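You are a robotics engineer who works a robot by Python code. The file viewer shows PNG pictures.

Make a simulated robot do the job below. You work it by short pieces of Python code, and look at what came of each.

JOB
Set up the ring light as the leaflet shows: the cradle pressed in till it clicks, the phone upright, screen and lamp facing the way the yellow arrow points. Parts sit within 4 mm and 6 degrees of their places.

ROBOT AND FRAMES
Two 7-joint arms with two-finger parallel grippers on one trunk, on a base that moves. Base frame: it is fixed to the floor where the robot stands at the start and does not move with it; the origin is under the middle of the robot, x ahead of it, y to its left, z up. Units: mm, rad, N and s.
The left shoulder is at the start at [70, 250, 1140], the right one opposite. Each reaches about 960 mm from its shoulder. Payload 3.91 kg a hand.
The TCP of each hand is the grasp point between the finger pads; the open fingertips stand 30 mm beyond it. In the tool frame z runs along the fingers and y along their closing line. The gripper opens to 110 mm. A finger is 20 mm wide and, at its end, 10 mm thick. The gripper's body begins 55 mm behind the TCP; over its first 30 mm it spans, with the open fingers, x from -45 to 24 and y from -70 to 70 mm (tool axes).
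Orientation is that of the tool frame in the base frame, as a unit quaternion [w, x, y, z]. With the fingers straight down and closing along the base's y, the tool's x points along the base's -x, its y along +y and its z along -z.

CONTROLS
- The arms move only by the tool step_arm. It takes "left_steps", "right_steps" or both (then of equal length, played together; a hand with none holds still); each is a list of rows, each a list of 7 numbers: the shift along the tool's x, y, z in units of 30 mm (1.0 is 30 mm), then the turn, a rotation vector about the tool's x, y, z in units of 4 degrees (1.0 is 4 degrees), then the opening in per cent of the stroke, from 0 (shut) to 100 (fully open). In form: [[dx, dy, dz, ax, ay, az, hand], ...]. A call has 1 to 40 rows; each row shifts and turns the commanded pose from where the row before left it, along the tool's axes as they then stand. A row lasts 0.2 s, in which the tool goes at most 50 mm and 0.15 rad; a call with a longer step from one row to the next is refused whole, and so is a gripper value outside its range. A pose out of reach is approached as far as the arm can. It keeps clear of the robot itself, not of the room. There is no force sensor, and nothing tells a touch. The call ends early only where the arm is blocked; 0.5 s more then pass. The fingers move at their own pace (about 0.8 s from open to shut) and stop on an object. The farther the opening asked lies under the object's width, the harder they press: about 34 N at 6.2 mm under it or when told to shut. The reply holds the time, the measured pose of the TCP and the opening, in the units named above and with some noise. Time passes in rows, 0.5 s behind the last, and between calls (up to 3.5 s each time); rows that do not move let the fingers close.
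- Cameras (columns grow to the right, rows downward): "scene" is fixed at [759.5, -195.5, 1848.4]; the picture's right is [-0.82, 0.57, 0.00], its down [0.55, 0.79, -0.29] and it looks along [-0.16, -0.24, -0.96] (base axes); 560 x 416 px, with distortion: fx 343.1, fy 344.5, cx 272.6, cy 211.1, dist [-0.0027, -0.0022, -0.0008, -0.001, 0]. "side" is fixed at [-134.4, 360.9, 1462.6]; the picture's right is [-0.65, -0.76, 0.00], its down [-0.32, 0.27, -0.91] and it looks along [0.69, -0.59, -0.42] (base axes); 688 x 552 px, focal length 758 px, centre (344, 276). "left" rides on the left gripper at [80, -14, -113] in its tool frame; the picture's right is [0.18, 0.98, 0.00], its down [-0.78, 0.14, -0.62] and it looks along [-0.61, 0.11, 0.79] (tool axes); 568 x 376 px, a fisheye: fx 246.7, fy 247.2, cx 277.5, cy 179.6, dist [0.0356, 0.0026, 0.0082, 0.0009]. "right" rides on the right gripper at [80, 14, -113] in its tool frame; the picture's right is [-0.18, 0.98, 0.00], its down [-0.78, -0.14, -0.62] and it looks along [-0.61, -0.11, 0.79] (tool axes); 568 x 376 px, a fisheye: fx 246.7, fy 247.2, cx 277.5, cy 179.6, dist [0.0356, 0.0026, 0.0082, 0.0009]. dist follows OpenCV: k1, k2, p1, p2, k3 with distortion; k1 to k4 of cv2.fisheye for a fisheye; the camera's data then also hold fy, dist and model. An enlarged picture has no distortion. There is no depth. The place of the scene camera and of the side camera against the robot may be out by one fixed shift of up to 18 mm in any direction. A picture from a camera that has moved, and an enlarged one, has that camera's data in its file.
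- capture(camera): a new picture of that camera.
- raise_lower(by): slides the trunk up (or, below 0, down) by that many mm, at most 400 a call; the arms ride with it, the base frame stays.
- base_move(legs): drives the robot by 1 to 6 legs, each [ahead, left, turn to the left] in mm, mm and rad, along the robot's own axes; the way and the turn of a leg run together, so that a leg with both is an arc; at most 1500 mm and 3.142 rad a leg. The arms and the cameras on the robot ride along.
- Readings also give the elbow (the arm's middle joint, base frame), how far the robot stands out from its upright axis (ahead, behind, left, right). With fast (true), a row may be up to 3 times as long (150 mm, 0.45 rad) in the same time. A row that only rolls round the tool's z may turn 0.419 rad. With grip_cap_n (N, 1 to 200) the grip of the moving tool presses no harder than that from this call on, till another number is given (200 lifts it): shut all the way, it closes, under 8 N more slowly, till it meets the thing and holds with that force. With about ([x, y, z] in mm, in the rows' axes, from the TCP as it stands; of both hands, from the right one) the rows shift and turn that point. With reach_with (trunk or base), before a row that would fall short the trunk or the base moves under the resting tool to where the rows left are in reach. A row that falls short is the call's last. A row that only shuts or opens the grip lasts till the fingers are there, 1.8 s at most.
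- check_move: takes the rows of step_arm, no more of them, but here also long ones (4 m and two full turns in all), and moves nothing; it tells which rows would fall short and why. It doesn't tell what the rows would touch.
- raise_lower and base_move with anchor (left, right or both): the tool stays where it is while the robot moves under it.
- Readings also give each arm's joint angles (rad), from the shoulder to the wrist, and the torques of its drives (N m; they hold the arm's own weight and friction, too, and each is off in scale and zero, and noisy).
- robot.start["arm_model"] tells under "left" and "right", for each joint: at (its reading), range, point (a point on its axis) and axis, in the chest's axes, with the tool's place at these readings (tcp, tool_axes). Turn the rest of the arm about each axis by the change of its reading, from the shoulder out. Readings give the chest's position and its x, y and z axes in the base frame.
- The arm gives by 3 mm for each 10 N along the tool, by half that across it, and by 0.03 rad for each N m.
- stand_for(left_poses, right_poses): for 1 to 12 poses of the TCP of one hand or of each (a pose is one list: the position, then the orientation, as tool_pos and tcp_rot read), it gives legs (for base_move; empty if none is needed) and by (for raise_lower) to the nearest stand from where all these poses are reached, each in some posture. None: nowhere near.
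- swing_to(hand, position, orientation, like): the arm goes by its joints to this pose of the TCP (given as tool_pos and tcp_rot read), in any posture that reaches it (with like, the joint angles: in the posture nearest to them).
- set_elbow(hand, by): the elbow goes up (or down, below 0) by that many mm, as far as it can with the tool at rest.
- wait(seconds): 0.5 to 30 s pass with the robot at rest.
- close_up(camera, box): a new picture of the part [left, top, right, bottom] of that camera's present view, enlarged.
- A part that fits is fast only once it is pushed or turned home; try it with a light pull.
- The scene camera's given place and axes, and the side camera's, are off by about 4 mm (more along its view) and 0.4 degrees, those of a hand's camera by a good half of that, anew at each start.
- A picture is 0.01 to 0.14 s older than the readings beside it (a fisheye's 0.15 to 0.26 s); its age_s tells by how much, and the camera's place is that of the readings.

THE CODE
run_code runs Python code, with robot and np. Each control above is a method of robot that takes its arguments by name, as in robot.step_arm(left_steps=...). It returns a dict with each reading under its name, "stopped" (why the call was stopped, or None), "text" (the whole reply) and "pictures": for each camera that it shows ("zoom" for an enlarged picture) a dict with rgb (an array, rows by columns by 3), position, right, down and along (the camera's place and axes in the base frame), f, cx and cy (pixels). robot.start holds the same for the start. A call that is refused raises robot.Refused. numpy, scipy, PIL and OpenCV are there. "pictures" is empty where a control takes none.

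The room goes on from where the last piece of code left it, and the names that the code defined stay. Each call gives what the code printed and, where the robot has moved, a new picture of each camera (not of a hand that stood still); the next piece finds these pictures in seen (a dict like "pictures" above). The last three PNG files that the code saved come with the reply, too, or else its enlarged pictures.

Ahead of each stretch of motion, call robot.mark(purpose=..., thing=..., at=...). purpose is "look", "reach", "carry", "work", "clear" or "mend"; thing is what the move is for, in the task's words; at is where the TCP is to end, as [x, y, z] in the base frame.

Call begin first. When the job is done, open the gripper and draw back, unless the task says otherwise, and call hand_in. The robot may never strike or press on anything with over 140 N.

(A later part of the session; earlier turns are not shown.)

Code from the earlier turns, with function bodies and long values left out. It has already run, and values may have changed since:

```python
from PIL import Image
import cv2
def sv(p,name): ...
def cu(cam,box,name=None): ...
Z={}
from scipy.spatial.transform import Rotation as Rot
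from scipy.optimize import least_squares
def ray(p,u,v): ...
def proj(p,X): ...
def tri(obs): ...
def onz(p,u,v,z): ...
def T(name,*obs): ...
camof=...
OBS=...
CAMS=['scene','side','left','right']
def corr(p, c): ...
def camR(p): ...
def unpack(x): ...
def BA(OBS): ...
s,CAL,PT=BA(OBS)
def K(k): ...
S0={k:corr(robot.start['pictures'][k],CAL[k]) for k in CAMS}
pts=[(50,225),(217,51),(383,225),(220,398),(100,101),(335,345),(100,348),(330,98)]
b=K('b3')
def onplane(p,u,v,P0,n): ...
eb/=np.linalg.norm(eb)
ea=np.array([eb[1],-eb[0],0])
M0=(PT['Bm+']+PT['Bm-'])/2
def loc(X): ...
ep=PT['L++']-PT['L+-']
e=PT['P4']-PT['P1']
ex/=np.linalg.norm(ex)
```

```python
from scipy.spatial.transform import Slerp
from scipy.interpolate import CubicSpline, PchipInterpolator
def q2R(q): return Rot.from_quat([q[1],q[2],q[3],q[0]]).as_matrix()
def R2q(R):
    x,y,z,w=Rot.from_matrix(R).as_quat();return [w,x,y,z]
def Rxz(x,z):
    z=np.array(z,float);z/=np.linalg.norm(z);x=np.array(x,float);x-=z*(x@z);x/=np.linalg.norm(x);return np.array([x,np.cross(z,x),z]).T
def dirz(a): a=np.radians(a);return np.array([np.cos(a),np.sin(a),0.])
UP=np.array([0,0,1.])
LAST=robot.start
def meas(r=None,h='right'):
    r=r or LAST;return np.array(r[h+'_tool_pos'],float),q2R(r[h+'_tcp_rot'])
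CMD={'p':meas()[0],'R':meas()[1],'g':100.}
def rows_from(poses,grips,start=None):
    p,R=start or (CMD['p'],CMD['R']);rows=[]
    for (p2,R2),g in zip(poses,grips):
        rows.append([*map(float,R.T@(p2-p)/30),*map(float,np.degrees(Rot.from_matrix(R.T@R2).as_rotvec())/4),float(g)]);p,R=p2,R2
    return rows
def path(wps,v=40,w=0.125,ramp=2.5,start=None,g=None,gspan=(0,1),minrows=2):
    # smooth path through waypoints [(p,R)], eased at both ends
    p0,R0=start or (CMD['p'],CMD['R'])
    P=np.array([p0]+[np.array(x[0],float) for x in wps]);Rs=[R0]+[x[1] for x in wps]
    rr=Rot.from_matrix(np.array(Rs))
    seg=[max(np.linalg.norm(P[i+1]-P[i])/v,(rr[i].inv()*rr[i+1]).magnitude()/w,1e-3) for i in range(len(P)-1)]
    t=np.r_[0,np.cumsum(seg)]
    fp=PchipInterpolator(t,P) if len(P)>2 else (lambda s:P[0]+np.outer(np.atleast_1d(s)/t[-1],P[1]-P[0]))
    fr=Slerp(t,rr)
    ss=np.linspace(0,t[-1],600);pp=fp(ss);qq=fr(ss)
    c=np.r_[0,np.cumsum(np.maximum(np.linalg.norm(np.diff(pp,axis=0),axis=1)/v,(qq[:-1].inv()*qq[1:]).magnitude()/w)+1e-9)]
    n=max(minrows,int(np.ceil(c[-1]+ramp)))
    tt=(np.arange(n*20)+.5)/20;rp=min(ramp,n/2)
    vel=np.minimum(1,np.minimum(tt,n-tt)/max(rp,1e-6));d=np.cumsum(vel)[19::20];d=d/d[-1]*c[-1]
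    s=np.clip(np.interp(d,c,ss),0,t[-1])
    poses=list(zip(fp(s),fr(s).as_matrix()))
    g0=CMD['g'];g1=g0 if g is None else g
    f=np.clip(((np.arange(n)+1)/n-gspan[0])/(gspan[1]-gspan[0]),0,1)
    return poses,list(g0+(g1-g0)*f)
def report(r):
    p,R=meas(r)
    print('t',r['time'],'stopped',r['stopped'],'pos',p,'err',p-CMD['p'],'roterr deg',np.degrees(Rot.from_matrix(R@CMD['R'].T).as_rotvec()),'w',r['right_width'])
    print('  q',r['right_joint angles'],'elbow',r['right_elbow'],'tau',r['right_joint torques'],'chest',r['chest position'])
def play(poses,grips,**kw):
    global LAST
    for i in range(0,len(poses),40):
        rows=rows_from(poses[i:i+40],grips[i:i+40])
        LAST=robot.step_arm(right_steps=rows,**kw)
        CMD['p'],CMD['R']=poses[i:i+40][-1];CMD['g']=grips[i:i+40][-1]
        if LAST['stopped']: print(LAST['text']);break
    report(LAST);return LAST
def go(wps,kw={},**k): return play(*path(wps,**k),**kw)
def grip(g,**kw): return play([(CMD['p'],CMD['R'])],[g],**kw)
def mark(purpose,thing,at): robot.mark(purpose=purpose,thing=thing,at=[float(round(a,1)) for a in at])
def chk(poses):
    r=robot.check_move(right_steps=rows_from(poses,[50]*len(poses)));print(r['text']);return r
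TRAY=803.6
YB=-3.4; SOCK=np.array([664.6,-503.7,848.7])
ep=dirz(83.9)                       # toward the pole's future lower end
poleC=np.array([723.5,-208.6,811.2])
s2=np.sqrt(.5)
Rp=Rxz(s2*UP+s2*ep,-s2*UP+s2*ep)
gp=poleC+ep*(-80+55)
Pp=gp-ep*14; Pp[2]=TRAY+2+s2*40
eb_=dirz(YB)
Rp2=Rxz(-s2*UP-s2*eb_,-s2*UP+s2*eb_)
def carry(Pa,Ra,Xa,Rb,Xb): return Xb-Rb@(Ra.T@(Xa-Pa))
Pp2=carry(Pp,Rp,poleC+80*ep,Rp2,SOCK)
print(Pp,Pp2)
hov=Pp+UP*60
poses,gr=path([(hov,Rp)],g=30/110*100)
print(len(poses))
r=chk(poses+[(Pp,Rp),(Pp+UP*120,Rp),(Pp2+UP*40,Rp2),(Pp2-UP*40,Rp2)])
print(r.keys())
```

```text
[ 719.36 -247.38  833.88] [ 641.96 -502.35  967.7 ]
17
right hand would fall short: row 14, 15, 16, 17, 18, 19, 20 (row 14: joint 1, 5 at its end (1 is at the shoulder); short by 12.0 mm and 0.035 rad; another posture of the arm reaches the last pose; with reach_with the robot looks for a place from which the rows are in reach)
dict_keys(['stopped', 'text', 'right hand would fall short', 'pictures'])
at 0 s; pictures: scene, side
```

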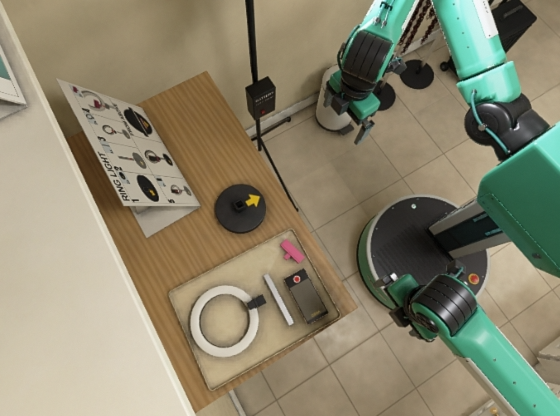

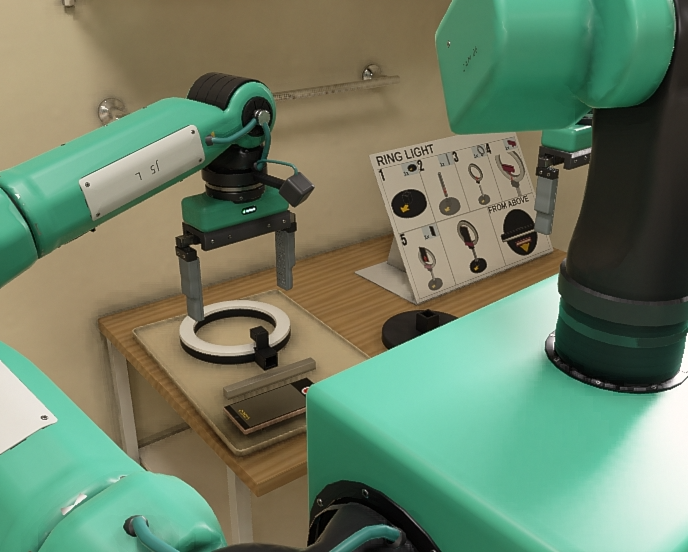

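```python
AM=robot.start['arm_model']
def chest(r=None):
    r=r or LAST;return np.array(r['chest position'],float),np.array(r['chest axes'],float).T
def rod(a,t):
    Kx=np.array([[0,-a[2],a[1]],[a[2],0,-a[0]],[-a[1],a[0],0]]);return np.eye(3)+np.sin(t)*Kx+(1-np.cos(t))*Kx@Kx
MOD={h:(np.array(AM[h]['at']),np.array(AM[h]['point']),np.array([np.array(a)/np.linalg.norm(a) for a in AM[h]['axis']]),np.array(AM[h]['tcp']),Rot.from_matrix(np.array(AM[h]['tool_axes']).T).as_matrix(),np.array(AM[h]['range'])) for h in('left','right')}
def fk(q,h='right',dz=0,full=False,ch=None):
    at,pt,ax,tcp,Rt,rg=MOD[h];c,Rc=ch or chest();R=Rc.copy();t=c+[0,0,dz];pts=[];axs=[]
    for i in range(7):
        pts.append(R@pt[i]+t);axs.append(R@ax[i])
        Ri=rod(ax[i],q[i]-at[i]);t=t+R@(pt[i]-Ri@pt[i]);R=R@Ri
    if full: return R@tcp+t,R@Rt,np.array(pts),np.array(axs)
    return R@tcp+t,R@Rt
def ik(p,R,q0,h='right',dz=0,it=60,k=0.15,ch=None):
    rg=MOD[h][5];q=np.array(q0,float);mid=rg.mean(1);hw=(rg[:,1]-rg[:,0])/2
    for _ in range(it):
        P,Q,pts,axs=fk(q,h,dz,True,ch)
        e=np.r_[(p-P)/300,Rot.from_matrix(R@Q.T).as_rotvec()]
        J=np.vstack([np.cross(axs,P-pts).T/300,axs.T])
        Ji=J.T@np.linalg.inv(J@J.T+1e-4*np.eye(6))
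        u=(q-mid)/hw
        dq=Ji@e+(np.eye(7)-Ji@J)@(-k*u**5/hw*3)
        dq*=min(1,0.3/max(1e-9,np.abs(dq).max()))
        q=np.clip(q+dq,rg[:,0],rg[:,1])
    P,Q,pts,axs=fk(q,h,dz,True,ch)
    err=np.linalg.norm(p-P)+300*Rot.from_matrix(R@Q.T).magnitude()
    return q,err,np.minimum(q-rg[:,0],rg[:,1]-q).min(),pts[3]
def sols(p,R,h='right',dz=0,n=24,ch=None):
    rg=MOD[h][5];rs=np.random.RandomState(0);out=[]
    for _ in range(n):
        q,e,m,el=ik(p,R,rs.uniform(rg[:,0]*.8,rg[:,1]*.8),h,dz,it=70,ch=ch)
        if e<2 and not any(np.abs(q-o[0]).max()<.7 for o in out): out.append((q,m,el))
    return sorted(out,key=lambda o:-o[1])
print(fk(LAST['right_joint angles']))
# planned key poses
ea=dirz(-6.3);M0=np.array([756.3,-232.4,816.8])
Pr=M0+ea*16;Pr[2]=TRAY+2+30;Rr=Rxz(-ea,-UP);Rh=Rxz(-UP,eb_);Rh_up=Rxz(UP,eb_)
Pr2=carry(Pr,Rr,M0,Rh,np.r_[SOCK[:2],945])
ec=dirz(10.8);Pc=np.array([609.3,-300.1,TRAY+31.5])
Pc2=np.r_[SOCK[:2],1012]-eb_*(34+24)
ef=dirz(83.7);Pf=np.array([651.5,-180,TRAY+33])
Pf2=np.r_[SOCK[:2],1070]-eb_*(34+22)
KP={'pole':(Pp,Rp),'pole2':(Pp2,Rp2),'ring':(Pr,Rr),'ring2':(Pr2,Rh),'cr_far':(Pc,Rxz(ec,-UP)),'cr_near':(Pc,Rxz(-ec,-UP)),'cr2':(Pc2,Rh),'cr2up':(Pc2,Rh_up),'ph':(Pf,Rxz(-ef,-UP)),'ph_b':(Pf,Rxz(ef,-UP)),'ph2':(Pf2,Rh),'ph2up':(Pf2,Rh_up)}
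for k,(p,R) in KP.items():
    print(k)
    for q,m,el in sols(p,R): print('   ',q,round(m,2),el.round())
```

```text
(array([ 371.04, -451.42, 1151.2 ]), array([[-1.,  0.,  0.],
       [ 0.,  1., -0.],
       [-0., -0., -1.]]))
pole
    [ 1.08  0.7  -1.13  1.14  1.94 -1.2   1.87] 0.81 [ 354. -495.  998.]
    [ 1.03  0.68 -1.04  1.14 -1.28  1.24 -1.25] 0.77 [ 351. -490.  985.]
    [ 1.66 -0.22  2.29  1.14  1.74  1.55 -2.41] 0.18 [ 464. -177. 1162.]
    [ 1.64 -0.23  2.25  1.14 -1.37 -1.57  0.74] 0.17 [ 463. -173. 1156.]
pole2
    [ 0.46  1.05 -0.2   1.83  0.87 -1.24  0.4 ] 0.68 [ 178. -596.  968.]
    [ 1.43  1.37 -1.51  1.83 -2.1   0.85 -2.43] 0.57 [ 167. -639. 1127.]
    [-0.64  2.07  0.23  1.83 -2.09  0.43 -2.04] 0.49 [ 203. -599. 1285.]
    [-0.66  2.04  0.27  1.83  1.07 -0.47  1.06] 0.49 [ 199. -605. 1274.]
    [ 0.6   0.23  0.48  1.83  0.25 -1.74 -0.36] 0.27 [ 303. -349.  829.]
    [ 1.75 -0.32  1.87  1.83  2.29  1.26  1.48] 0.08 [ 451. -142. 1201.]
ring
    [ 1.45  0.41 -1.68  0.9  -1.56  1.38 -2.53] 0.47 [ 443. -390. 1094.]
    [ 1.28  0.39 -1.25  0.9   1.23 -1.56  0.58] 0.45 [ 434. -384. 1037.]
    [ 1.04  0.2  -0.51  0.9   0.55 -1.81  0.37] 0.2 [ 419. -319.  954.]
    [ 0.98 -0.09  0.14  0.9  -0.17 -1.87  0.06] 0.14 [ 413. -218.  935.]
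ring2
    [ 0.98  1.4  -1.39  1.87 -0.73 -0.66  2.18] 0.64 [ 145. -641. 1094.]
    [ 0.16  0.37  0.37  1.87  0.7  -0.6  -0.3 ] 0.64 [ 147. -402.  777.]
    [ 0.04  0.96 -0.06  1.88 -0.16 -0.38  1.11] 0.64 [  99. -578.  911.]
    [ 0.36  0.01  0.67  1.87 -2.38  0.9   2.35] 0.42 [ 228. -269.  772.]
    [ 0.46  1.35 -0.79  1.87  2.46  0.58 -1.12] 0.4 [ 128. -637. 1054.]
    [ 0.05  0.72  0.13  1.87 -2.82  0.4  -2.74] 0.04 [ 106. -515.  841.]
cr_far
    [ 1.46  0.87 -1.71  1.65 -1.66  1.35  0.6 ] 0.65 [ 342. -543. 1106.]
    [ 1.42  0.87 -1.65  1.65  1.46 -1.38 -2.54] 0.46 [ 340. -544. 1098.]
cr_near
    [ 1.32  0.87 -1.51  1.65  1.4  -1.45  0.59] 0.56 [ 335. -544. 1073.]
    [ 1.46  0.87 -1.71  1.65 -1.66  1.35 -2.54] 0.46 [ 342. -543. 1106.]
cr2
    [ 1.09  1.53 -1.44  2.03 -0.6  -0.65  2.09] 0.48 [ 103. -649. 1126.]
    [ 0.14  0.4   0.44  2.03  0.66 -0.74 -0.2 ] 0.48 [ 138. -414.  780.]
    [ 0.14  1.48 -0.44  2.03 -0.55 -0.61  1.98] 0.48 [  94. -648. 1100.]
    [-0.12  1.12  0.07  2.03 -0.14 -0.47  1.25] 0.48 [  70. -612.  967.]
    [ 0.38  0.02  0.7   2.03 -2.44  1.05  2.47] 0.42 [ 233. -272.  774.]
    [ 0.23  1.5  -0.54  2.03  2.58  0.62 -1.14] 0.29 [  96. -649. 1106.]
    [-0.03  0.8   0.23  2.03 -2.79  0.51 -2.66] 0.07 [  81. -539.  863.]
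cr2up
    [ 0.65  1.52 -0.99  2.03 -0.59 -0.64 -1.09] 0.48 [ 101. -649. 1119.]
    [-0.59  1.82  0.07  2.03 -0.69 -0.82 -0.74] 0.48 [ 143. -638. 1213.]
    [-0.13  1.26 -0.02  2.03 -0.32 -0.5  -1.59] 0.48 [  75. -631. 1015.]
    [ 0.19  0.3   0.5   2.03 -2.45  0.82 -0.33] 0.41 [ 158. -378.  771.]
    [ 0.39  0.01  0.72  2.03  0.7  -1.06  2.45] 0.41 [ 237. -267.  776.]
    [-0.62  1.76  0.14  2.03  2.46  0.77  2.33] 0.4 [ 132. -643. 1192.]
    [ 0.31  1.51 -0.62  2.03  2.57  0.63  2.02] 0.29 [  97. -649. 1109.]
    [ 1.93 -0.11  2.3   2.03 -0.15 -1.67  0.81] 0.26 [ 449. -221. 1266.]
    [ 2.06  0.02  2.44  2.03  2.86  1.63 -2.53] 0.0 [ 431. -273. 1313.]
ph
    [ 1.32  0.58 -1.49  1.48  1.37 -1.5  -0.57] 0.51 [ 405. -455. 1057.]
    [ 1.47  0.58 -1.72  1.48 -1.64  1.36  2.59] 0.41 [ 414. -454. 1104.]
ph_b
    [ 1.46  0.58 -1.7   1.48 -1.65  1.38 -0.55] 0.63 [ 413. -454. 1100.]
    [ 1.35  0.59 -1.53  1.48  1.4  -1.47  2.58] 0.42 [ 407. -455. 1066.]
    [ 0.82  0.33 -0.63  1.48  0.73 -1.98  2.3 ] 0.02 [ 362. -368.  892.]
ph2
    [ 0.24  0.46  0.43  2.07  0.63 -0.87 -0.09] 0.44 [ 171. -437.  800.]
    [ 1.24  1.57 -1.44  2.07 -0.36 -0.6   1.88] 0.44 [  92. -650. 1136.]
    [-0.11  1.39  0.03  2.07 -0.17 -0.55  1.54] 0.44 [  83. -644. 1069.]
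    [ 0.5   0.05  0.7   2.07 -2.53  1.18  2.55] 0.34 [ 275. -283.  797.]
    [ 0.04  0.92  0.22  2.07 -2.76  0.6  -2.55] 0.1 [  99. -572.  903.]
    [2.28 0.1  2.48 2.07 2.72 1.49 0.51] 0.08 [ 381. -301. 1387.]
    [ 0.17  1.56 -0.36  2.07  2.79  0.59 -1.28] 0.07 [  91. -650. 1131.]
ph2up
    [ 0.62  1.56 -0.82  2.07 -0.35 -0.59 -1.27] 0.44 [  92. -650. 1134.]
    [-0.11  1.41  0.03  2.07 -0.19 -0.55 -1.57] 0.44 [  83. -645. 1074.]
    [ 0.54  0.01  0.73  2.07  0.6  -1.22  2.5 ] 0.41 [ 288. -267.  804.]
    [ 0.26  0.42  0.45  2.07 -2.51  0.9  -0.15] 0.35 [ 180. -422.  795.]
    [ 2.1  -0.1   2.3   2.07 -0.28 -1.59  0.78] 0.27 [ 422. -225. 1330.]
    [ 0.24  1.56 -0.44  2.07  2.79  0.59  1.87] 0.07 [  91. -650. 1132.]
    [ 2.17 -0.04  2.37  2.07  2.81  1.56 -2.46] 0.05 [ 410. -250. 1353.]
at 0 s; pictures: none, as the robot has not moved
```

```python
hov=Pp+UP*75
qh,e,m,el=ik(hov,Rp,[1.3,0.7,-1.4,1.14,2.0,-1.1,1.8],k=0.02);print(qh,e,m,el)
q0=np.array(LAST['right_joint angles'])
for s_ in np.linspace(0,1,9):
    P,Q,pts,_=fk(q0+(qh-q0)*s_,full=True);print(P.round(),'z',Q[:,2],'elbow',pts[3].round(),'wrist',pts[5].round())
```

```text
[ 1.26  0.77 -1.29  1.22  2.06 -1.19  1.95] 0.00036703486253525434 0.8027613752718863 [ 359.44 -514.21 1054.08]
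[ 371. -451. 1151.] z [ 0. -0. -1.] elbow [  37. -611. 1312.] wrist [ 371. -451. 1341.]
[ 403. -478. 1125.] z [ 0.07  0.21 -0.98] elbow [  42. -635. 1250.] wrist [ 389. -518. 1310.]
[ 440. -493. 1089.] z [ 0.13  0.38 -0.91] elbow [  62. -648. 1191.] wrist [ 416. -566. 1263.]
[ 485. -490. 1048.] z [ 0.16  0.52 -0.84] elbow [  95. -650. 1137.] wrist [ 454. -590. 1207.]
[ 534. -469. 1006.] z [ 0.17  0.62 -0.76] elbow [ 140. -642. 1093.] wrist [ 502. -588. 1151.]
[ 585. -430.  969.] z [ 0.15  0.69 -0.7 ] elbow [ 193. -624. 1061.] wrist [ 556. -561. 1103.]
[ 635. -376.  940.] z [ 0.13  0.73 -0.67] elbow [ 250. -596. 1044.] wrist [ 611. -514. 1068.]
[ 680. -313.  919.] z [ 0.1   0.73 -0.68] elbow [ 307. -559. 1042.] wrist [ 662. -452. 1048.]
[ 719. -247.  909.] z [ 0.08  0.7  -0.71] elbow [ 359. -514. 1054.] wrist [ 705. -381. 1043.]
at 0 s; pictures: none, as the robot has not moved
```

```python
mark('reach','pole',hov)
LAST=robot.swing_to(hand='right',position=[float(a) for a in hov],orientation=[float(a) for a in R2q(Rp)],like=[float(a) for a in qh])
CMD['p'],CMD['R']=hov.copy(),Rp.copy()
report(LAST);print(LAST['text'])
```

```text
t 4.2 stopped None pos [ 717.8 -247.7  909.4] err [-1.56 -0.32  0.52] roterr deg [ 0.16 -0.12 -0.  ] w 109.8
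  q [1.234, 0.771, -1.225, 1.243, 2.018, -1.215, 1.976] elbow [354.0, -515.9, 1045.8] tau [25.02, 3.32, 8.54, 2.14, 0.61, 0.52, -0.41] chest [4.2, -1.7, 1136.7]
time: 4.2
left_tool_pos: [530.9, -46.9, 1104.2]
left_tcp_rot: [-0.001, 0.0, 1.0, 0.001]
left_width: 110.1
left_joint angles: [1.761, 0.197, -1.389, 1.597, -1.377, 1.782, -1.705]
left_joint torques: [23.99, 2.5, 8.42, -1.94, 0.26, 0.08, 0.3]
left_elbow: [458.2, 310.3, 1214.2]
right_tool_pos: [717.8, -247.7, 909.4]
right_tcp_rot: [-0.256, 0.686, 0.617, 0.286]
right_width: 109.8
right_joint angles: [1.234, 0.771, -1.225, 1.243, 2.018, -1.215, 1.976]
right_joint torques: [25.02, 3.32, 8.54, 2.14, 0.61, 0.52, -0.41]
right_elbow: [354.0, -515.9, 1045.8]
trunk travel left (down, up): [-575.0, 365.0]
robot x, y, heading: [0.6, -2.2, 0.002]
stands out: [789.0, 290.0, 375.0, 596.0]
chest position: [4.2, -1.7, 1136.7]
chest axes: [[1.0, 0.0, -0.0044], [0.0, 1.0, 0.0013], [0.0044, -0.0013, 1.0]]
at 4 s; pictures: scene, right, side
```

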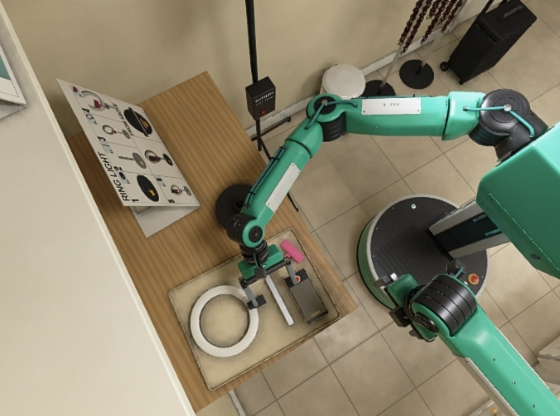

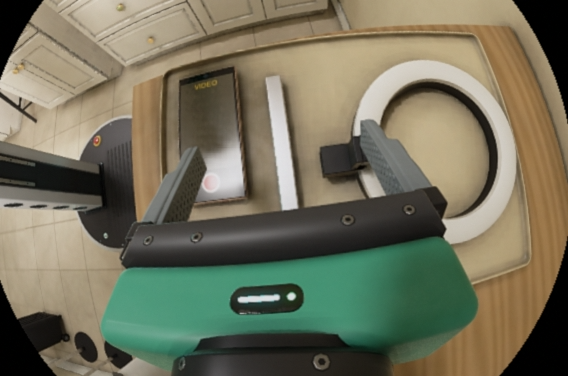

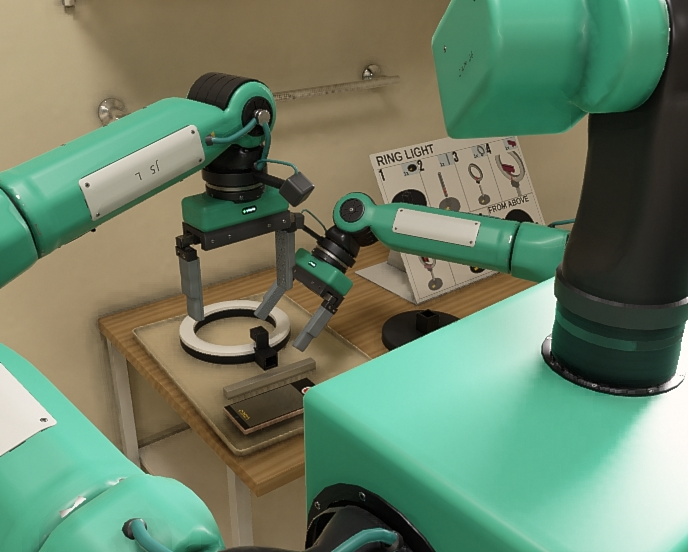

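```python
def snap(name,cam,box):
    r=robot.close_up(camera=cam,box=[int(round(b)) for b in box]);Z[name]=r['pictures']['zoom'];camof[name]=cam;RD[name]=r;return Z[name]
RD={}
def boxe(c,R,h):
    c=np.array(c,float);V=[c+R@(np.array([i,j,k])*h) for i in(-1,1) for j in(-1,1) for k in(-1,1)]
    return [(V[a],V[b]) for a in range(8) for b in range(a+1,8) if bin(a^b).count('1')==1]
def draw(name,edges=(),pts=(),out=None,gain=1,p=None,col=(0,255,0)):
    p=p or K(name);im=np.ascontiguousarray((255*(p['rgb']/255.)**(1/gain)).astype(np.uint8))
    for a,b in edges:
        uv=proj(p,np.array([a,b]))
        if np.abs(uv).max()<1e4: cv2.line(im,tuple((uv[0]*16).astype(int)),tuple((uv[1]*16).astype(int)),col,1,cv2.LINE_AA,4)
    for X in pts:
        uv=proj(p,X)[0]
        if np.abs(uv).max()<1e4: cv2.circle(im,tuple((uv*16).astype(int)),48,(255,0,0),1,cv2.LINE_AA,4)
    Image.fromarray(im).save(out or name+'.png')
def fingers(r,h='right'):
    p,R=meas(r,h);w=r[h+'_width']/2
    return boxe(p+R@[0,w+5,15],R,[10,5,15])+boxe(p+R@[0,-w-5,15],R,[10,5,15])
snap('h1','right',[170,55,310,215]);snap('h2','right',[290,110,400,200]);snap('h3','side',[235,270,350,365])
for n in('h1','h2','h3'): draw(n,fingers(RD[n]),list(PT.values()),gain=1.3)
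print(RD['h1']['right_tool_pos'],RD['h2']['right_tool_pos'],RD['h3']['right_tool_pos'],RD['h1']['right_tcp_rot'],RD['h2']['right_tcp_rot'])
```

```text
Traceback (most recent call last):
  File "code15", line 21, in <module>
    for n in('h1','h2','h3'): draw(n,fingers(RD[n]),list(PT.values()),gain=1.3)
                                     ~~~~~~~^^^^^^^
  File "code15", line 18, in fingers
    p,R=meas(r,h);w=r[h+'_width']/2
        ~~~~^^^^^
  File "code11", line 13, in meas
    r=r or LAST;return np.array(r[h+'_tool_pos'],float),q2R(r[h+'_tcp_rot'])
                                ~^^^^^^^^^^^^^^^
KeyError: 'right_tool_pos'
at 4 s; pictures: 029_zoom.png, 030_zoom.png, 031_zoom.png
```

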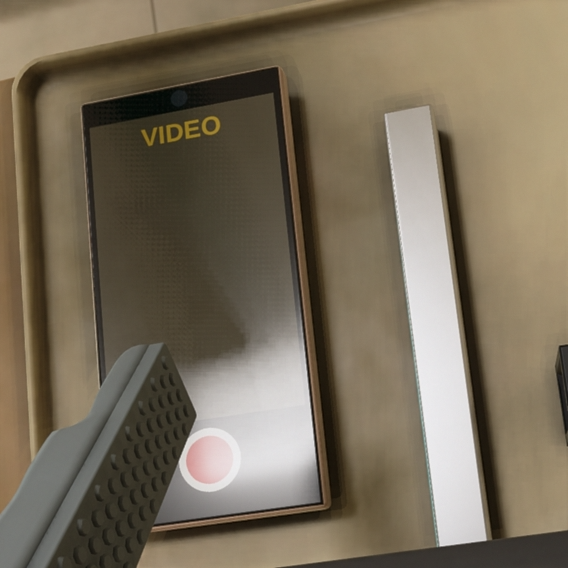

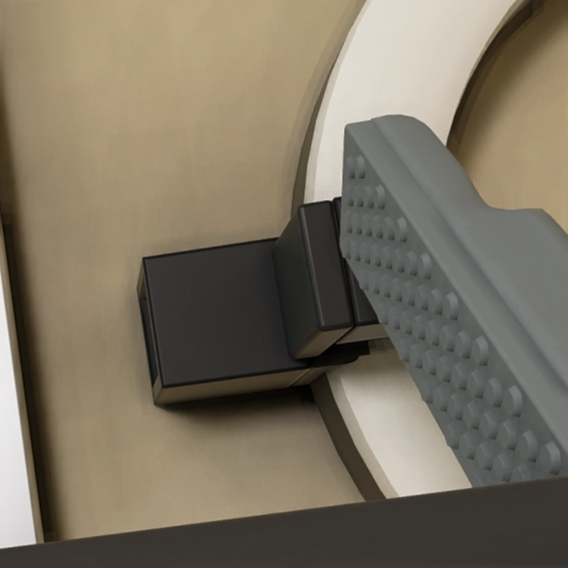

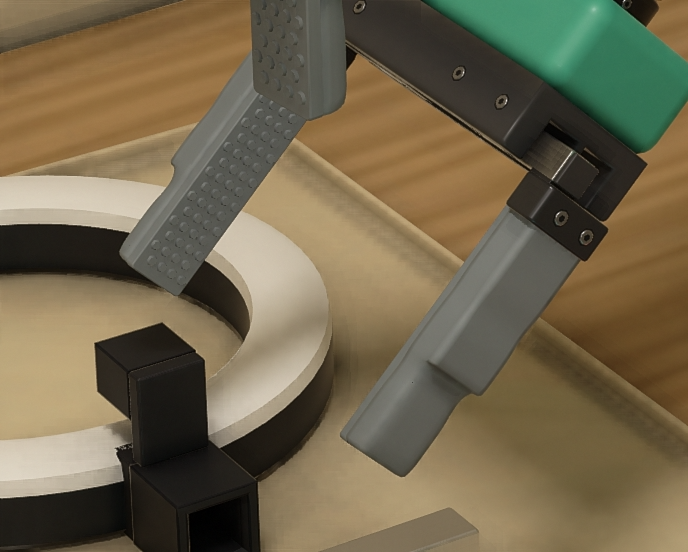

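```python
for n in('h1','h2','h3'): draw(n,fingers(LAST),list(PT.values()),gain=1.3)
p,R=meas()
for n in('h1','h2'): print(R.T@(Z[n]['position']-p),Z[n]['position'],(R.T@camR(Z[n])).T.round(4).tolist())
```

```text
[  81.39   15.91 -112.56] [ 731.  -271.7 1046.5] [[-0.1782, 0.9839, 0.0011], [-0.7756, -0.1397, -0.6156], [-0.6056, -0.1105, 0.788]]
[  81.39   15.91 -112.56] [ 731.  -271.7 1046.5] [[-0.1782, 0.9839, 0.0011], [-0.7756, -0.1397, -0.6156], [-0.6056, -0.1105, 0.788]]
at 4 s; pictures: h1.png, h2.png, h3.png
```

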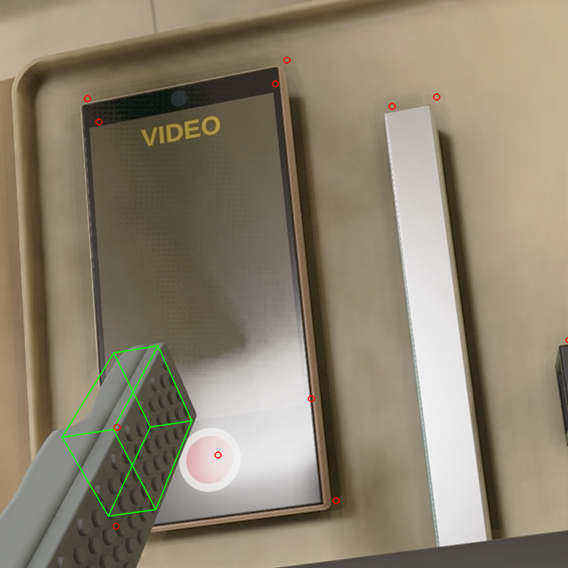

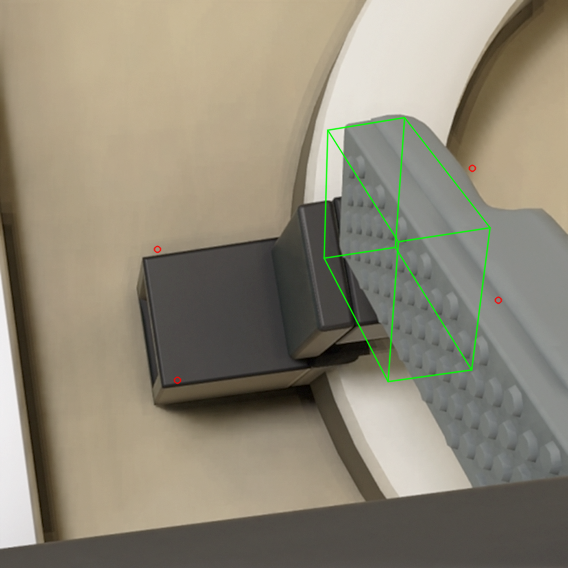

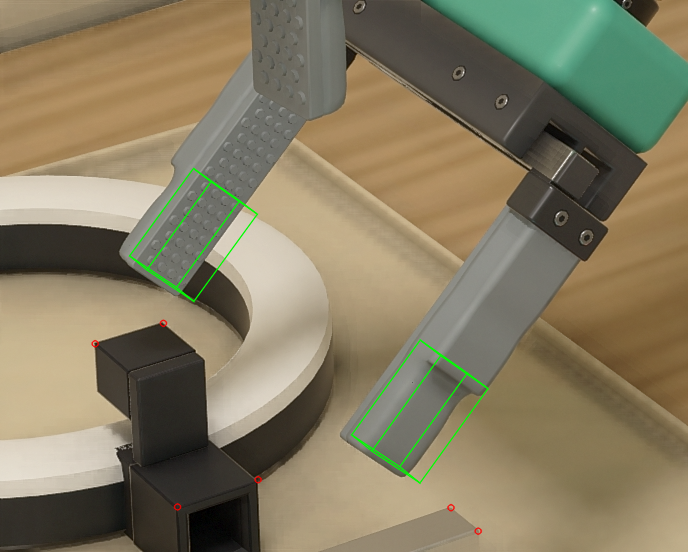

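```python
rr=[robot.wait(seconds=0.5)];LAST=rr[0];report(LAST)
cp=[robot.capture(camera='right') for _ in range(3)]
print(cp[0].keys())
p,R=meas()
for c in cp: print(R.T@(c['pictures']['right']['position']-p),c['pictures']['right']['position'])
for h in('right','left'):
    p0,R0=meas(robot.start,h);c=robot.start['pictures'][h];print(R0.T@(c['position']-p0),(R0.T@camR(c)).T.round(4).tolist())
```

```text
t 4.7 stopped None pos [ 718.1 -248.1  909.1] err [-1.26 -0.72  0.22] roterr deg [ 0.16 -0.12 -0.  ] w 109.8
  q [1.234, 0.771, -1.225, 1.241, 2.018, -1.215, 1.974] elbow [354.0, -515.9, 1045.8] tau [24.31, 3.2, 8.31, 2.59, 0.62, 0.55, -0.38] chest [4.3, -1.8, 1136.7]
dict_keys(['stopped', 'text', 'taken', 'pictures'])
[  81.38   15.81 -112.57] [ 731.2 -272.1 1046.2]
[  81.38   15.81 -112.57] [ 731.2 -272.1 1046.2]
[  81.38   15.81 -112.57] [ 731.2 -272.1 1046.2]
[  79.52   14.   -110.94] [[-0.1777, 0.9841, -0.0032], [-0.7745, -0.1418, -0.6165], [-0.6072, -0.1071, 0.7874]]
[  80.03  -14.47 -113.27] [[0.1763, 0.9844, -0.0004], [-0.7744, 0.1385, -0.6174], [-0.6077, 0.1092, 0.7866]]
at 5 s; pictures: scene, side
```

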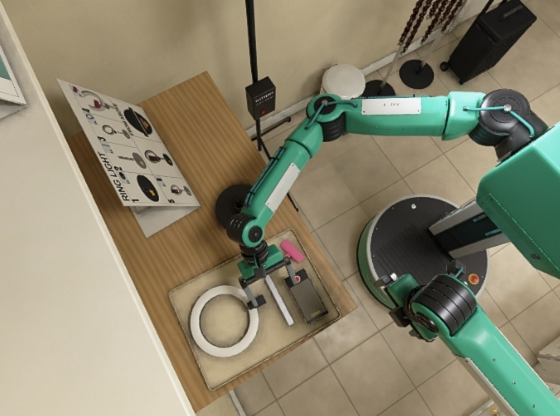

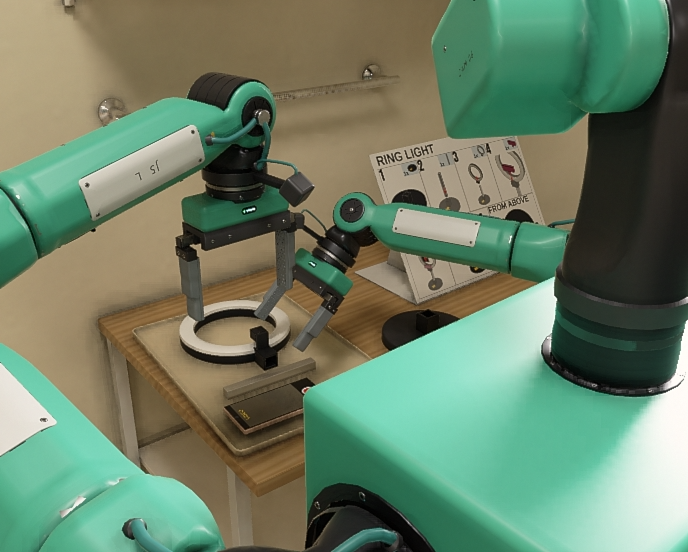

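```python
def nomM(h):
    s=1 if h=='right' else -1
    r=np.array([-0.1777*s,0.9841,0]);a=np.array([-0.6066,-0.1095*s,0.7874]);r/=np.linalg.norm(r);a-=r*(a@r);a/=np.linalg.norm(a)
    return np.array([r,np.cross(a,r),a]).T,np.array([80,14.4*s,-113.2])
def toolfromcam(p,h='right'):
    M,t=nomM(h);R=Rot.from_matrix(camR(p)@M.T).as_matrix();return np.array(p['position'])-R@t,R
# stops: name -> (hand, camera picture giving the pose, width)
STOP={'R0':('right',Z['r1'],109.8),'L0':('left',Z['b1'],110.1),'R1':('right',Z['h1'],109.8)}
stopof={'r1':'R0','a3':'R0','lf1':'L0','lf2':'L0','b1':'L0','b2':'L0','h1':'R1','h2':'R1'}
OBS['red'].append(('h1',210,460));OBS['g-+'].append(('h1',90,128));OBS['g++'].append(('h1',273,92))
OBS['L-+'].append(('h1',385,114));OBS['L++'].append(('h1',429,105));OBS['P4'].append(('h1',81,104))
OBS['Bm+'].append(('h2',144,258));OBS['Bm-'].append(('h2',163,386))
OBS['Bm-'].append(('h3',257,481));OBS['Bm+'].append(('h3',178,507));OBS['Bs-'].append(('h3',163,324));OBS['Bs+'].append(('h3',95,344))
# finger corners: (stop, sx, sy, picture, u, v, sigma)
FO=[('R1',1,-1,'h1',164,343,2),('R1',-1,-1,'h1',197,415,2),('R1',1,1,'h2',345,126,3),('R1',-1,1,'h2',341,250,4),
    ('R0',1,1,'a3',199,26,3),('R0',-1,1,'a3',194,165,4),('R1',-1,1,'h3',179,295,2),('R1',1,-1,'h3',341,436,2),('R1',1,1,'h3',133,266,3),
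    ('L0',1,-1,'b2',271,273,3),('L0',-1,-1,'b2',276,425,4),('L0',-1,-1,'s1',492,63,2)]
def BA2():
    names=list(OBS);st=list(STOP);ns=len(st);off=30+6*ns
    X0=np.array([PT[n] if n in PT else tri([(K(k),u,v) for k,u,v in OBS[n]])[0] for n in names])
    T0={s:toolfromcam(STOP[s][1],STOP[s][0]) for s in st}
    keys=set(o[0] for n in names for o in OBS[n])|set(f[3] for f in FO)
    def build(x):
        C=unpack(x);D={s:(x[30+6*i:33+6*i],Rot.from_rotvec(x[33+6*i:36+6*i]*1e-3).as_matrix()) for i,s in enumerate(st)}
        P={}
        for k in keys:
            q=corr(Z[k],C[camof[k]])
            if camof[k] in('left','right'):
                dp,dR=D[stopof[k]];c=T0[stopof[k]][0]
                q['position']=c+dp+dR@(q['position']-c)
                for a in('right','down','along'): q[a]=dR@q[a]
            P[k]=q
        TT={s:(T0[s][0]+D[s][0],D[s][1]@T0[s][1]) for s in st}
        return C,P,TT
    def res(x):
        C,P,TT=build(x);X=x[off:].reshape(-1,3);r=[]
        for n,Xi in zip(names,X):
            for k,u,v in OBS[n]: r.extend((proj(P[k],Xi)[0]-(u,v))/1.0)
        a,d,b=x[27:30]+[10,0.7,29.5]
        for s,sx,sy,k,u,v,sg in FO:
            p,R=TT[s];r.extend((proj(P[k],p+R@[sx*a,sy*(STOP[s][2]/2+d),b])[0]-(u,v))/sg)
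        r.extend(x[27:30]/0.7);r.extend(x[:3]/10)
        for i,n in enumerate(CAMS):
            c=x[3+6*i:9+6*i];s=1 if i<2 else 0.55
            r.extend(c[:3]/(s*np.array([2.2,2.2,3.5])));r.extend(c[3:]/(s*5))
        for i in range(ns): r.extend(x[30+6*i:33+6*i]/0.7);r.extend(x[33+6*i:36+6*i]/1.5)
        return np.array(r)
    s=least_squares(res,np.r_[np.zeros(off),X0.ravel()],loss='soft_l1',f_scale=2,max_nfev=25)
    C,P,TT=build(s.x)
    print('shift',s.x[:3],'\n',s.x[3:27].reshape(4,6),'finger',s.x[27:30],'\n',s.x[30:off].reshape(-1,6),'rms',np.sqrt(np.mean(s.fun**2)),np.abs(s.fun).max())
    return s,C,dict(zip(names,s.x[off:].reshape(-1,3))),P,TT
s,CAL,PT,PC,TT=BA2()
for n in PT: print(n,PT[n],end='; ')
print();print({k:v[0] for k,v in TT.items()})
```

```text
shift [3.84 7.91 9.23] 
 [[  0.98   0.57   9.38  -2.8    1.62 -13.18]
 [ -0.58  -3.63  -0.93  -4.91   1.81  -4.93]
 [ -0.28  -2.12  -3.25  -2.42  -1.84  -0.92]
 [ -1.13  -0.45  -3.69   1.84  -0.4   -0.09]] finger [-0.34  0.38  0.11] 
 [[-0.06 -0.09  0.37 -0.26 -0.33  0.36]
 [-0.04  0.26 -0.84 -0.11 -1.18  0.  ]
 [ 0.08 -0.21  0.33  0.65 -0.14 -0.73]] rms 1.21292681724177 17.04752481186776
tip [ 591.83 -500.31  819.18]; barbA [ 617.06 -525.95  819.36]; barbB [ 619.62 -477.6   819.4 ]; tailA [ 638.46 -511.66  818.83]; tailB [ 638.96 -494.42  819.22]; S-- [ 647.24 -517.24  851.07]; S++ [ 676.49 -491.09  850.83]; S+- [ 675.19 -519.33  850.4 ]; S-+ [ 648.91 -489.43  850.99]; C1 [ 600.31 -341.71  818.59]; C2 [ 586.29 -264.9   818.13]; C3 [ 612.43 -260.2   818.76]; C4 [ 626.51 -336.2   819.39]; Cp- [ 638.28 -301.72  815.31]; Cp+ [ 636.11 -288.66  815.54]; Cb- [ 600.76 -341.74  804.91]; P1 [ 606.81 -238.62  821.3 ]; P2 [ 676.44 -247.24  819.93]; P3 [ 691.95 -102.49  820.36]; P4 [622.65 -94.76 821.38]; red [ 643.23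 -224.69  821.41]; g+- [ 676.11 -214.97  821.63]; g-- [ 613.02 -208.1   821.63]; g++ [ 687.65 -111.75  822.61]; g-+ [ 624.8  -104.37  821.77]; L-- [ 705.02 -287.41  820.17]; L+- [ 719.49 -289.06  820.46]; L-+ [ 721.81 -129.47  821.  ]; L++ [ 736.15 -130.88  821.18]; Bm- [ 751.89 -245.43  831.24]; Bm+ [ 754.75 -220.1   831.09]; Bs- [ 801.38 -249.2   859.22]; Bs+ [ 803.57 -227.21  859.56]; 
{'R0': array([ 374.59, -452.34, 1148.02]), 'L0': array([ 531.18,  -46.65, 1103.33]), 'R1': array([ 719.41, -246.47,  910.31])}
at 5 s; pictures: none, as the robot has not moved
```

```python
FO[-1]=('L0',1,-1,'s1',492,63,2)
s,CAL,PT,PC,TT=BA2()
nO=sum(len(v) for v in OBS.values())*2
print(s.fun[nO:nO+2*len(FO)].reshape(-1,2).T)
for n in PT: print(n,PT[n],end='; ')
print();print({k:v[0] for k,v in TT.items()})
```

```text
shift [1.3  7.14 1.87] 
 [[  0.71   0.77   4.26  -2.64   0.58 -12.46]
 [ -0.04  -1.93  -0.51   1.82   0.09  -1.62]
 [ -0.77  -2.02  -1.46   0.36  -2.03  -0.47]
 [ -1.18  -0.31  -3.16   2.22   0.09  -0.11]] finger [-0.33  0.17 -0.26] 
 [[ 0.01 -0.04  0.1  -0.2  -0.13  0.25]
 [ 0.29  0.29  0.09 -0.34 -0.39  0.04]
 [-0.31 -0.28 -0.19  0.4  -0.68 -0.61]] rms 0.5932731885007605 2.4924323417852046
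[[ 0.15 -0.34  0.02 -0.2  -0.13 -0.18 -0.39 -0.52 -0.08 -0.37 -0.2  -0.5 ]
 [ 0.08  0.31 -0.05 -0.15  0.4  -0.64  0.49 -1.14 -0.24 -0.66 -0.08  0.04]]
tip [ 591.6  -499.98  819.26]; barbA [ 616.77 -525.56  819.42]; barbB [ 619.35 -477.31  819.42]; tailA [ 638.14 -511.3   818.84]; tailB [ 638.65 -494.1   819.22]; S-- [ 646.98 -516.87  850.83]; S++ [ 676.17 -490.75  850.7 ]; S+- [ 674.85 -518.9   850.31]; S-+ [ 648.69 -489.12  850.66]; C1 [ 600.14 -341.68  818.62]; C2 [ 586.22 -265.07  818.09]; C3 [ 612.3  -260.37  818.66]; C4 [ 626.28 -336.17  819.37]; Cp- [ 638.03 -301.74  815.28]; Cp+ [ 635.87 -288.72  815.53]; Cb- [ 600.52 -341.69  805.02]; P1 [ 606.71 -238.84  821.19]; P2 [ 676.18 -247.45  819.61]; P3 [ 691.66 -103.04  819.92]; P4 [622.57 -95.26 820.66]; red [ 643.11 -224.96  821.08]; g+- [ 675.84 -215.25  821.24]; g-- [ 612.92 -208.37  821.48]; g++ [ 687.4  -112.28  822.15]; g-+ [ 624.73 -104.79  821.03]; L-- [ 704.62 -287.44  820.13]; L+- [ 719.04 -289.08  820.49]; L-+ [ 721.47 -129.98  820.72]; L++ [ 735.76 -131.4   820.97]; Bm- [ 751.42 -245.65  831.4 ]; Bm+ [ 754.29 -220.42  831.2 ]; Bs- [ 800.73 -249.45  859.58]; Bs+ [ 802.92 -227.52  859.89]; 
{'R0': array([ 374.66, -452.29, 1147.74]), 'L0': array([ 531.51,  -46.63, 1104.26]), 'R1': array([ 719.02, -246.54,  909.79])}
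at 5 s; pictures: none, as the robot has not moved
```

```python
TRAY=805.5
SOCK=np.mean([PT[k] for k in('S--','S++','S+-','S-+')],0);poleC=np.mean([PT[k] for k in('L--','L++','L+-','L-+')],0)-UP*7.5
Pp=poleC-39*ep;Pp[2]=TRAY+2+s2*40
tgt=Pp-np.array([-0.3,0.8,0.5])
print(SOCK,poleC,tgt)
fr=[0.02,0.06,0.13,0.25,0.43,0.62,0.79,0.91,0.975,1.0]
poses=[(CMD['p']+(tgt-CMD['p'])*f,Rp) for f in fr]
mark('reach','pole',tgt)
play(poses,[25]*len(poses))
def tool(name='tmp'):
    c=robot.capture(camera='right')['pictures']['right'];return toolfromcam(c)
print('camera-derived',tool()[0])
snap('h4','right',[210,20,350,215]);snap('h5','side',[245,320,345,400])
pt_,Rt_=tool()
def fing(p,R,w): return boxe(p+R@[0,w/2+5,15],R,[10,5,15])+boxe(p+R@[0,-w/2-5,15],R,[10,5,15])
Rpole=Rxz(ep,UP)
for n in('h4','h5'): draw(n,fing(pt_,Rt_,LAST['right_width'])+boxe(poleC,Rpole,[80,7.5,7.5]),gain=1.2)
```

```text
[ 661.67 -503.91  850.62] [ 720.22 -209.48  813.08] [ 716.38 -249.06  835.28]
t 7.2 stopped None pos [ 713.4 -250.4  836.4] err [-2.98 -1.34  1.12] roterr deg [0.33 0.18 0.12] w 27.3
  q [1.129, 0.747, -1.236, 1.183, 2.016, -1.148, 1.868] elbow [348.2, -508.0, 1015.4] tau [25.03, 3.73, 8.0, 2.7, 0.58, 0.4, -0.44] chest [4.6, -1.8, 1138.5]
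camera-derived [ 716.18 -249.44  836.59]
at 7 s; pictures: scene, right, side, h4.png, h5.png
```

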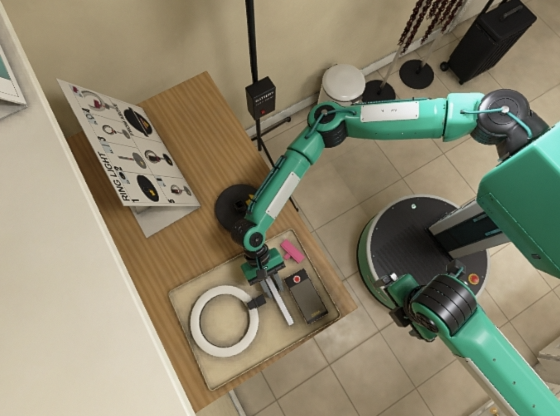

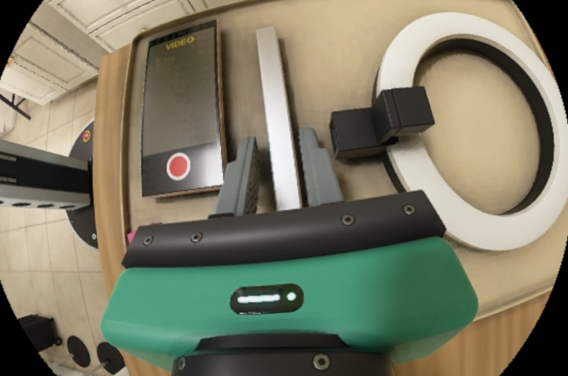

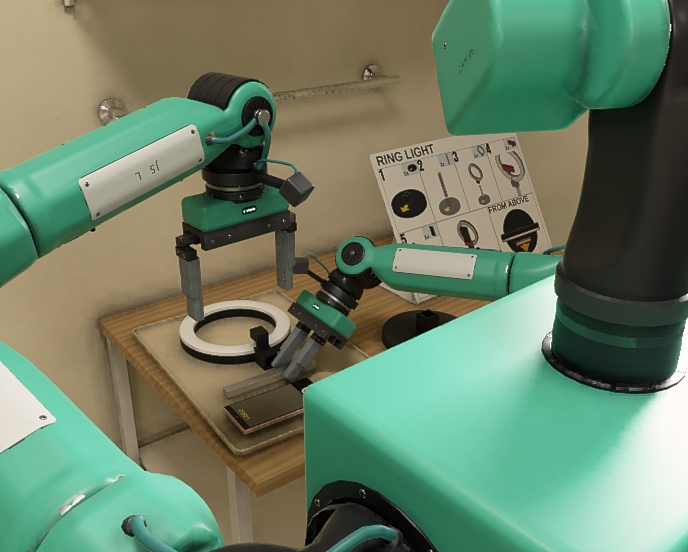

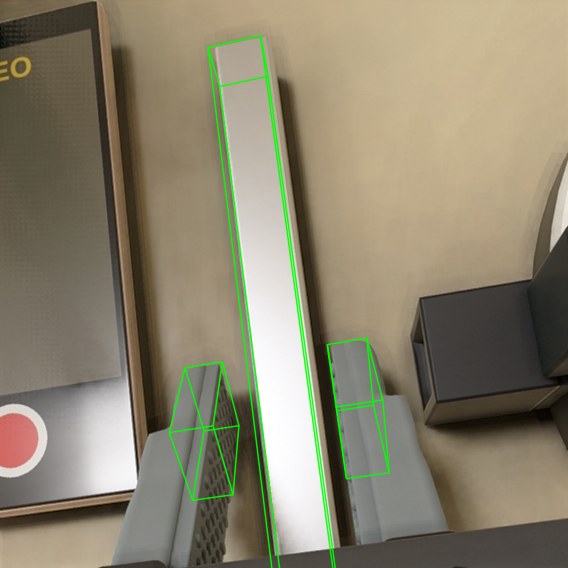

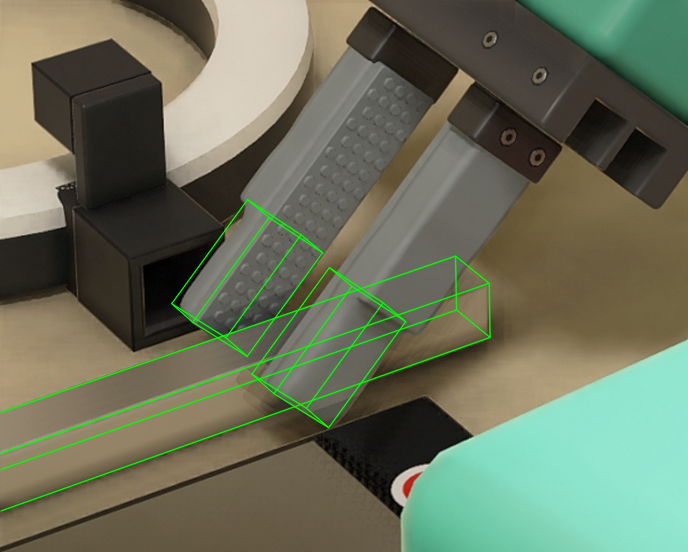

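```python
mark('reach','pole',CMD['p'])
grip(0)
snap('h6','right',[225,15,335,215])
pt_,Rt_=tool();print(pt_)
draw('h6',fing(pt_,Rt_,LAST['right_width'])+boxe(poleC,Rpole,[80,7.5,7.5]),gain=1.2)
tip_t=Rt_.T@(poleC+80*ep-pt_);tip_t[1]=0;print(tip_t)
Pp2=SOCK-Rp2@tip_t
hov2=Pp2+UP*16
Rm=Slerp([0,1],Rot.from_matrix(np.array([Rp,Rp2])))
wps=[(CMD['p']+UP*45,Rp),(np.array([690,-350,975.]),Rm(0.45).as_matrix()),(hov2+np.array([0,12,14]),Rm(0.97).as_matrix()),(hov2,Rp2)]
poses,gr=path(wps)
for p,R in poses: print(p.round(),(p+R@tip_t).round())
chk(poses+[(Pp2-UP*45,Rp2)]);
```

```text
t 7.7 stopped None pos [ 713.7 -250.3  836.1] err [-2.68 -1.24  0.82] roterr deg [ 0.13 -0.14  0.08] w 14.8
  q [1.129, 0.747, -1.236, 1.185, 2.011, -1.143, 1.868] elbow [348.2, -508.0, 1015.4] tau [24.21, 4.69, 7.96, 2.77, 0.6, 0.42, -0.37] chest [4.5, -1.7, 1138.5]
[ 715.87 -248.75  834.41]
[68.99  0.   99.89]
[ 716. -249.  843.] [ 729. -130.  821.]
[ 716. -249.  867.] [ 729. -130.  845.]
[ 716. -250.  893.] [ 725. -132.  866.]
[ 715. -256.  911.] [ 717. -140.  876.]
[ 712. -267.  927.] [ 708. -154.  883.]
[ 708. -281.  940.] [ 700. -172.  887.]
[ 704. -297.  952.] [ 692. -193.  890.]
[ 700. -314.  961.] [ 684. -217.  891.]
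[ 695. -331.  968.] [ 678. -240.  890.]
[ 691. -347.  974.] [ 672. -264.  888.]
[ 686. -361.  979.] [ 668. -286.  885.]
[ 680. -375.  983.] [ 663. -308.  883.]
[ 673. -389.  987.] [ 658. -331.  881.]
[ 665. -404.  990.] [ 653. -355.  880.]
[ 658. -418.  994.] [ 650. -379.  879.]
[ 651. -434.  996.] [ 648. -404.  879.]
[ 646. -450.  998.] [ 648. -429.  879.]
[ 642. -468.  999.] [ 651. -455.  879.]
[ 640. -485. 1000.] [ 656. -481.  880.]
[ 640. -498.  992.] [ 660. -498.  873.]
[ 640. -503.  986.] [ 662. -504.  867.]
every row is in reach
at 8 s; pictures: scene, right, side, h6.png
```

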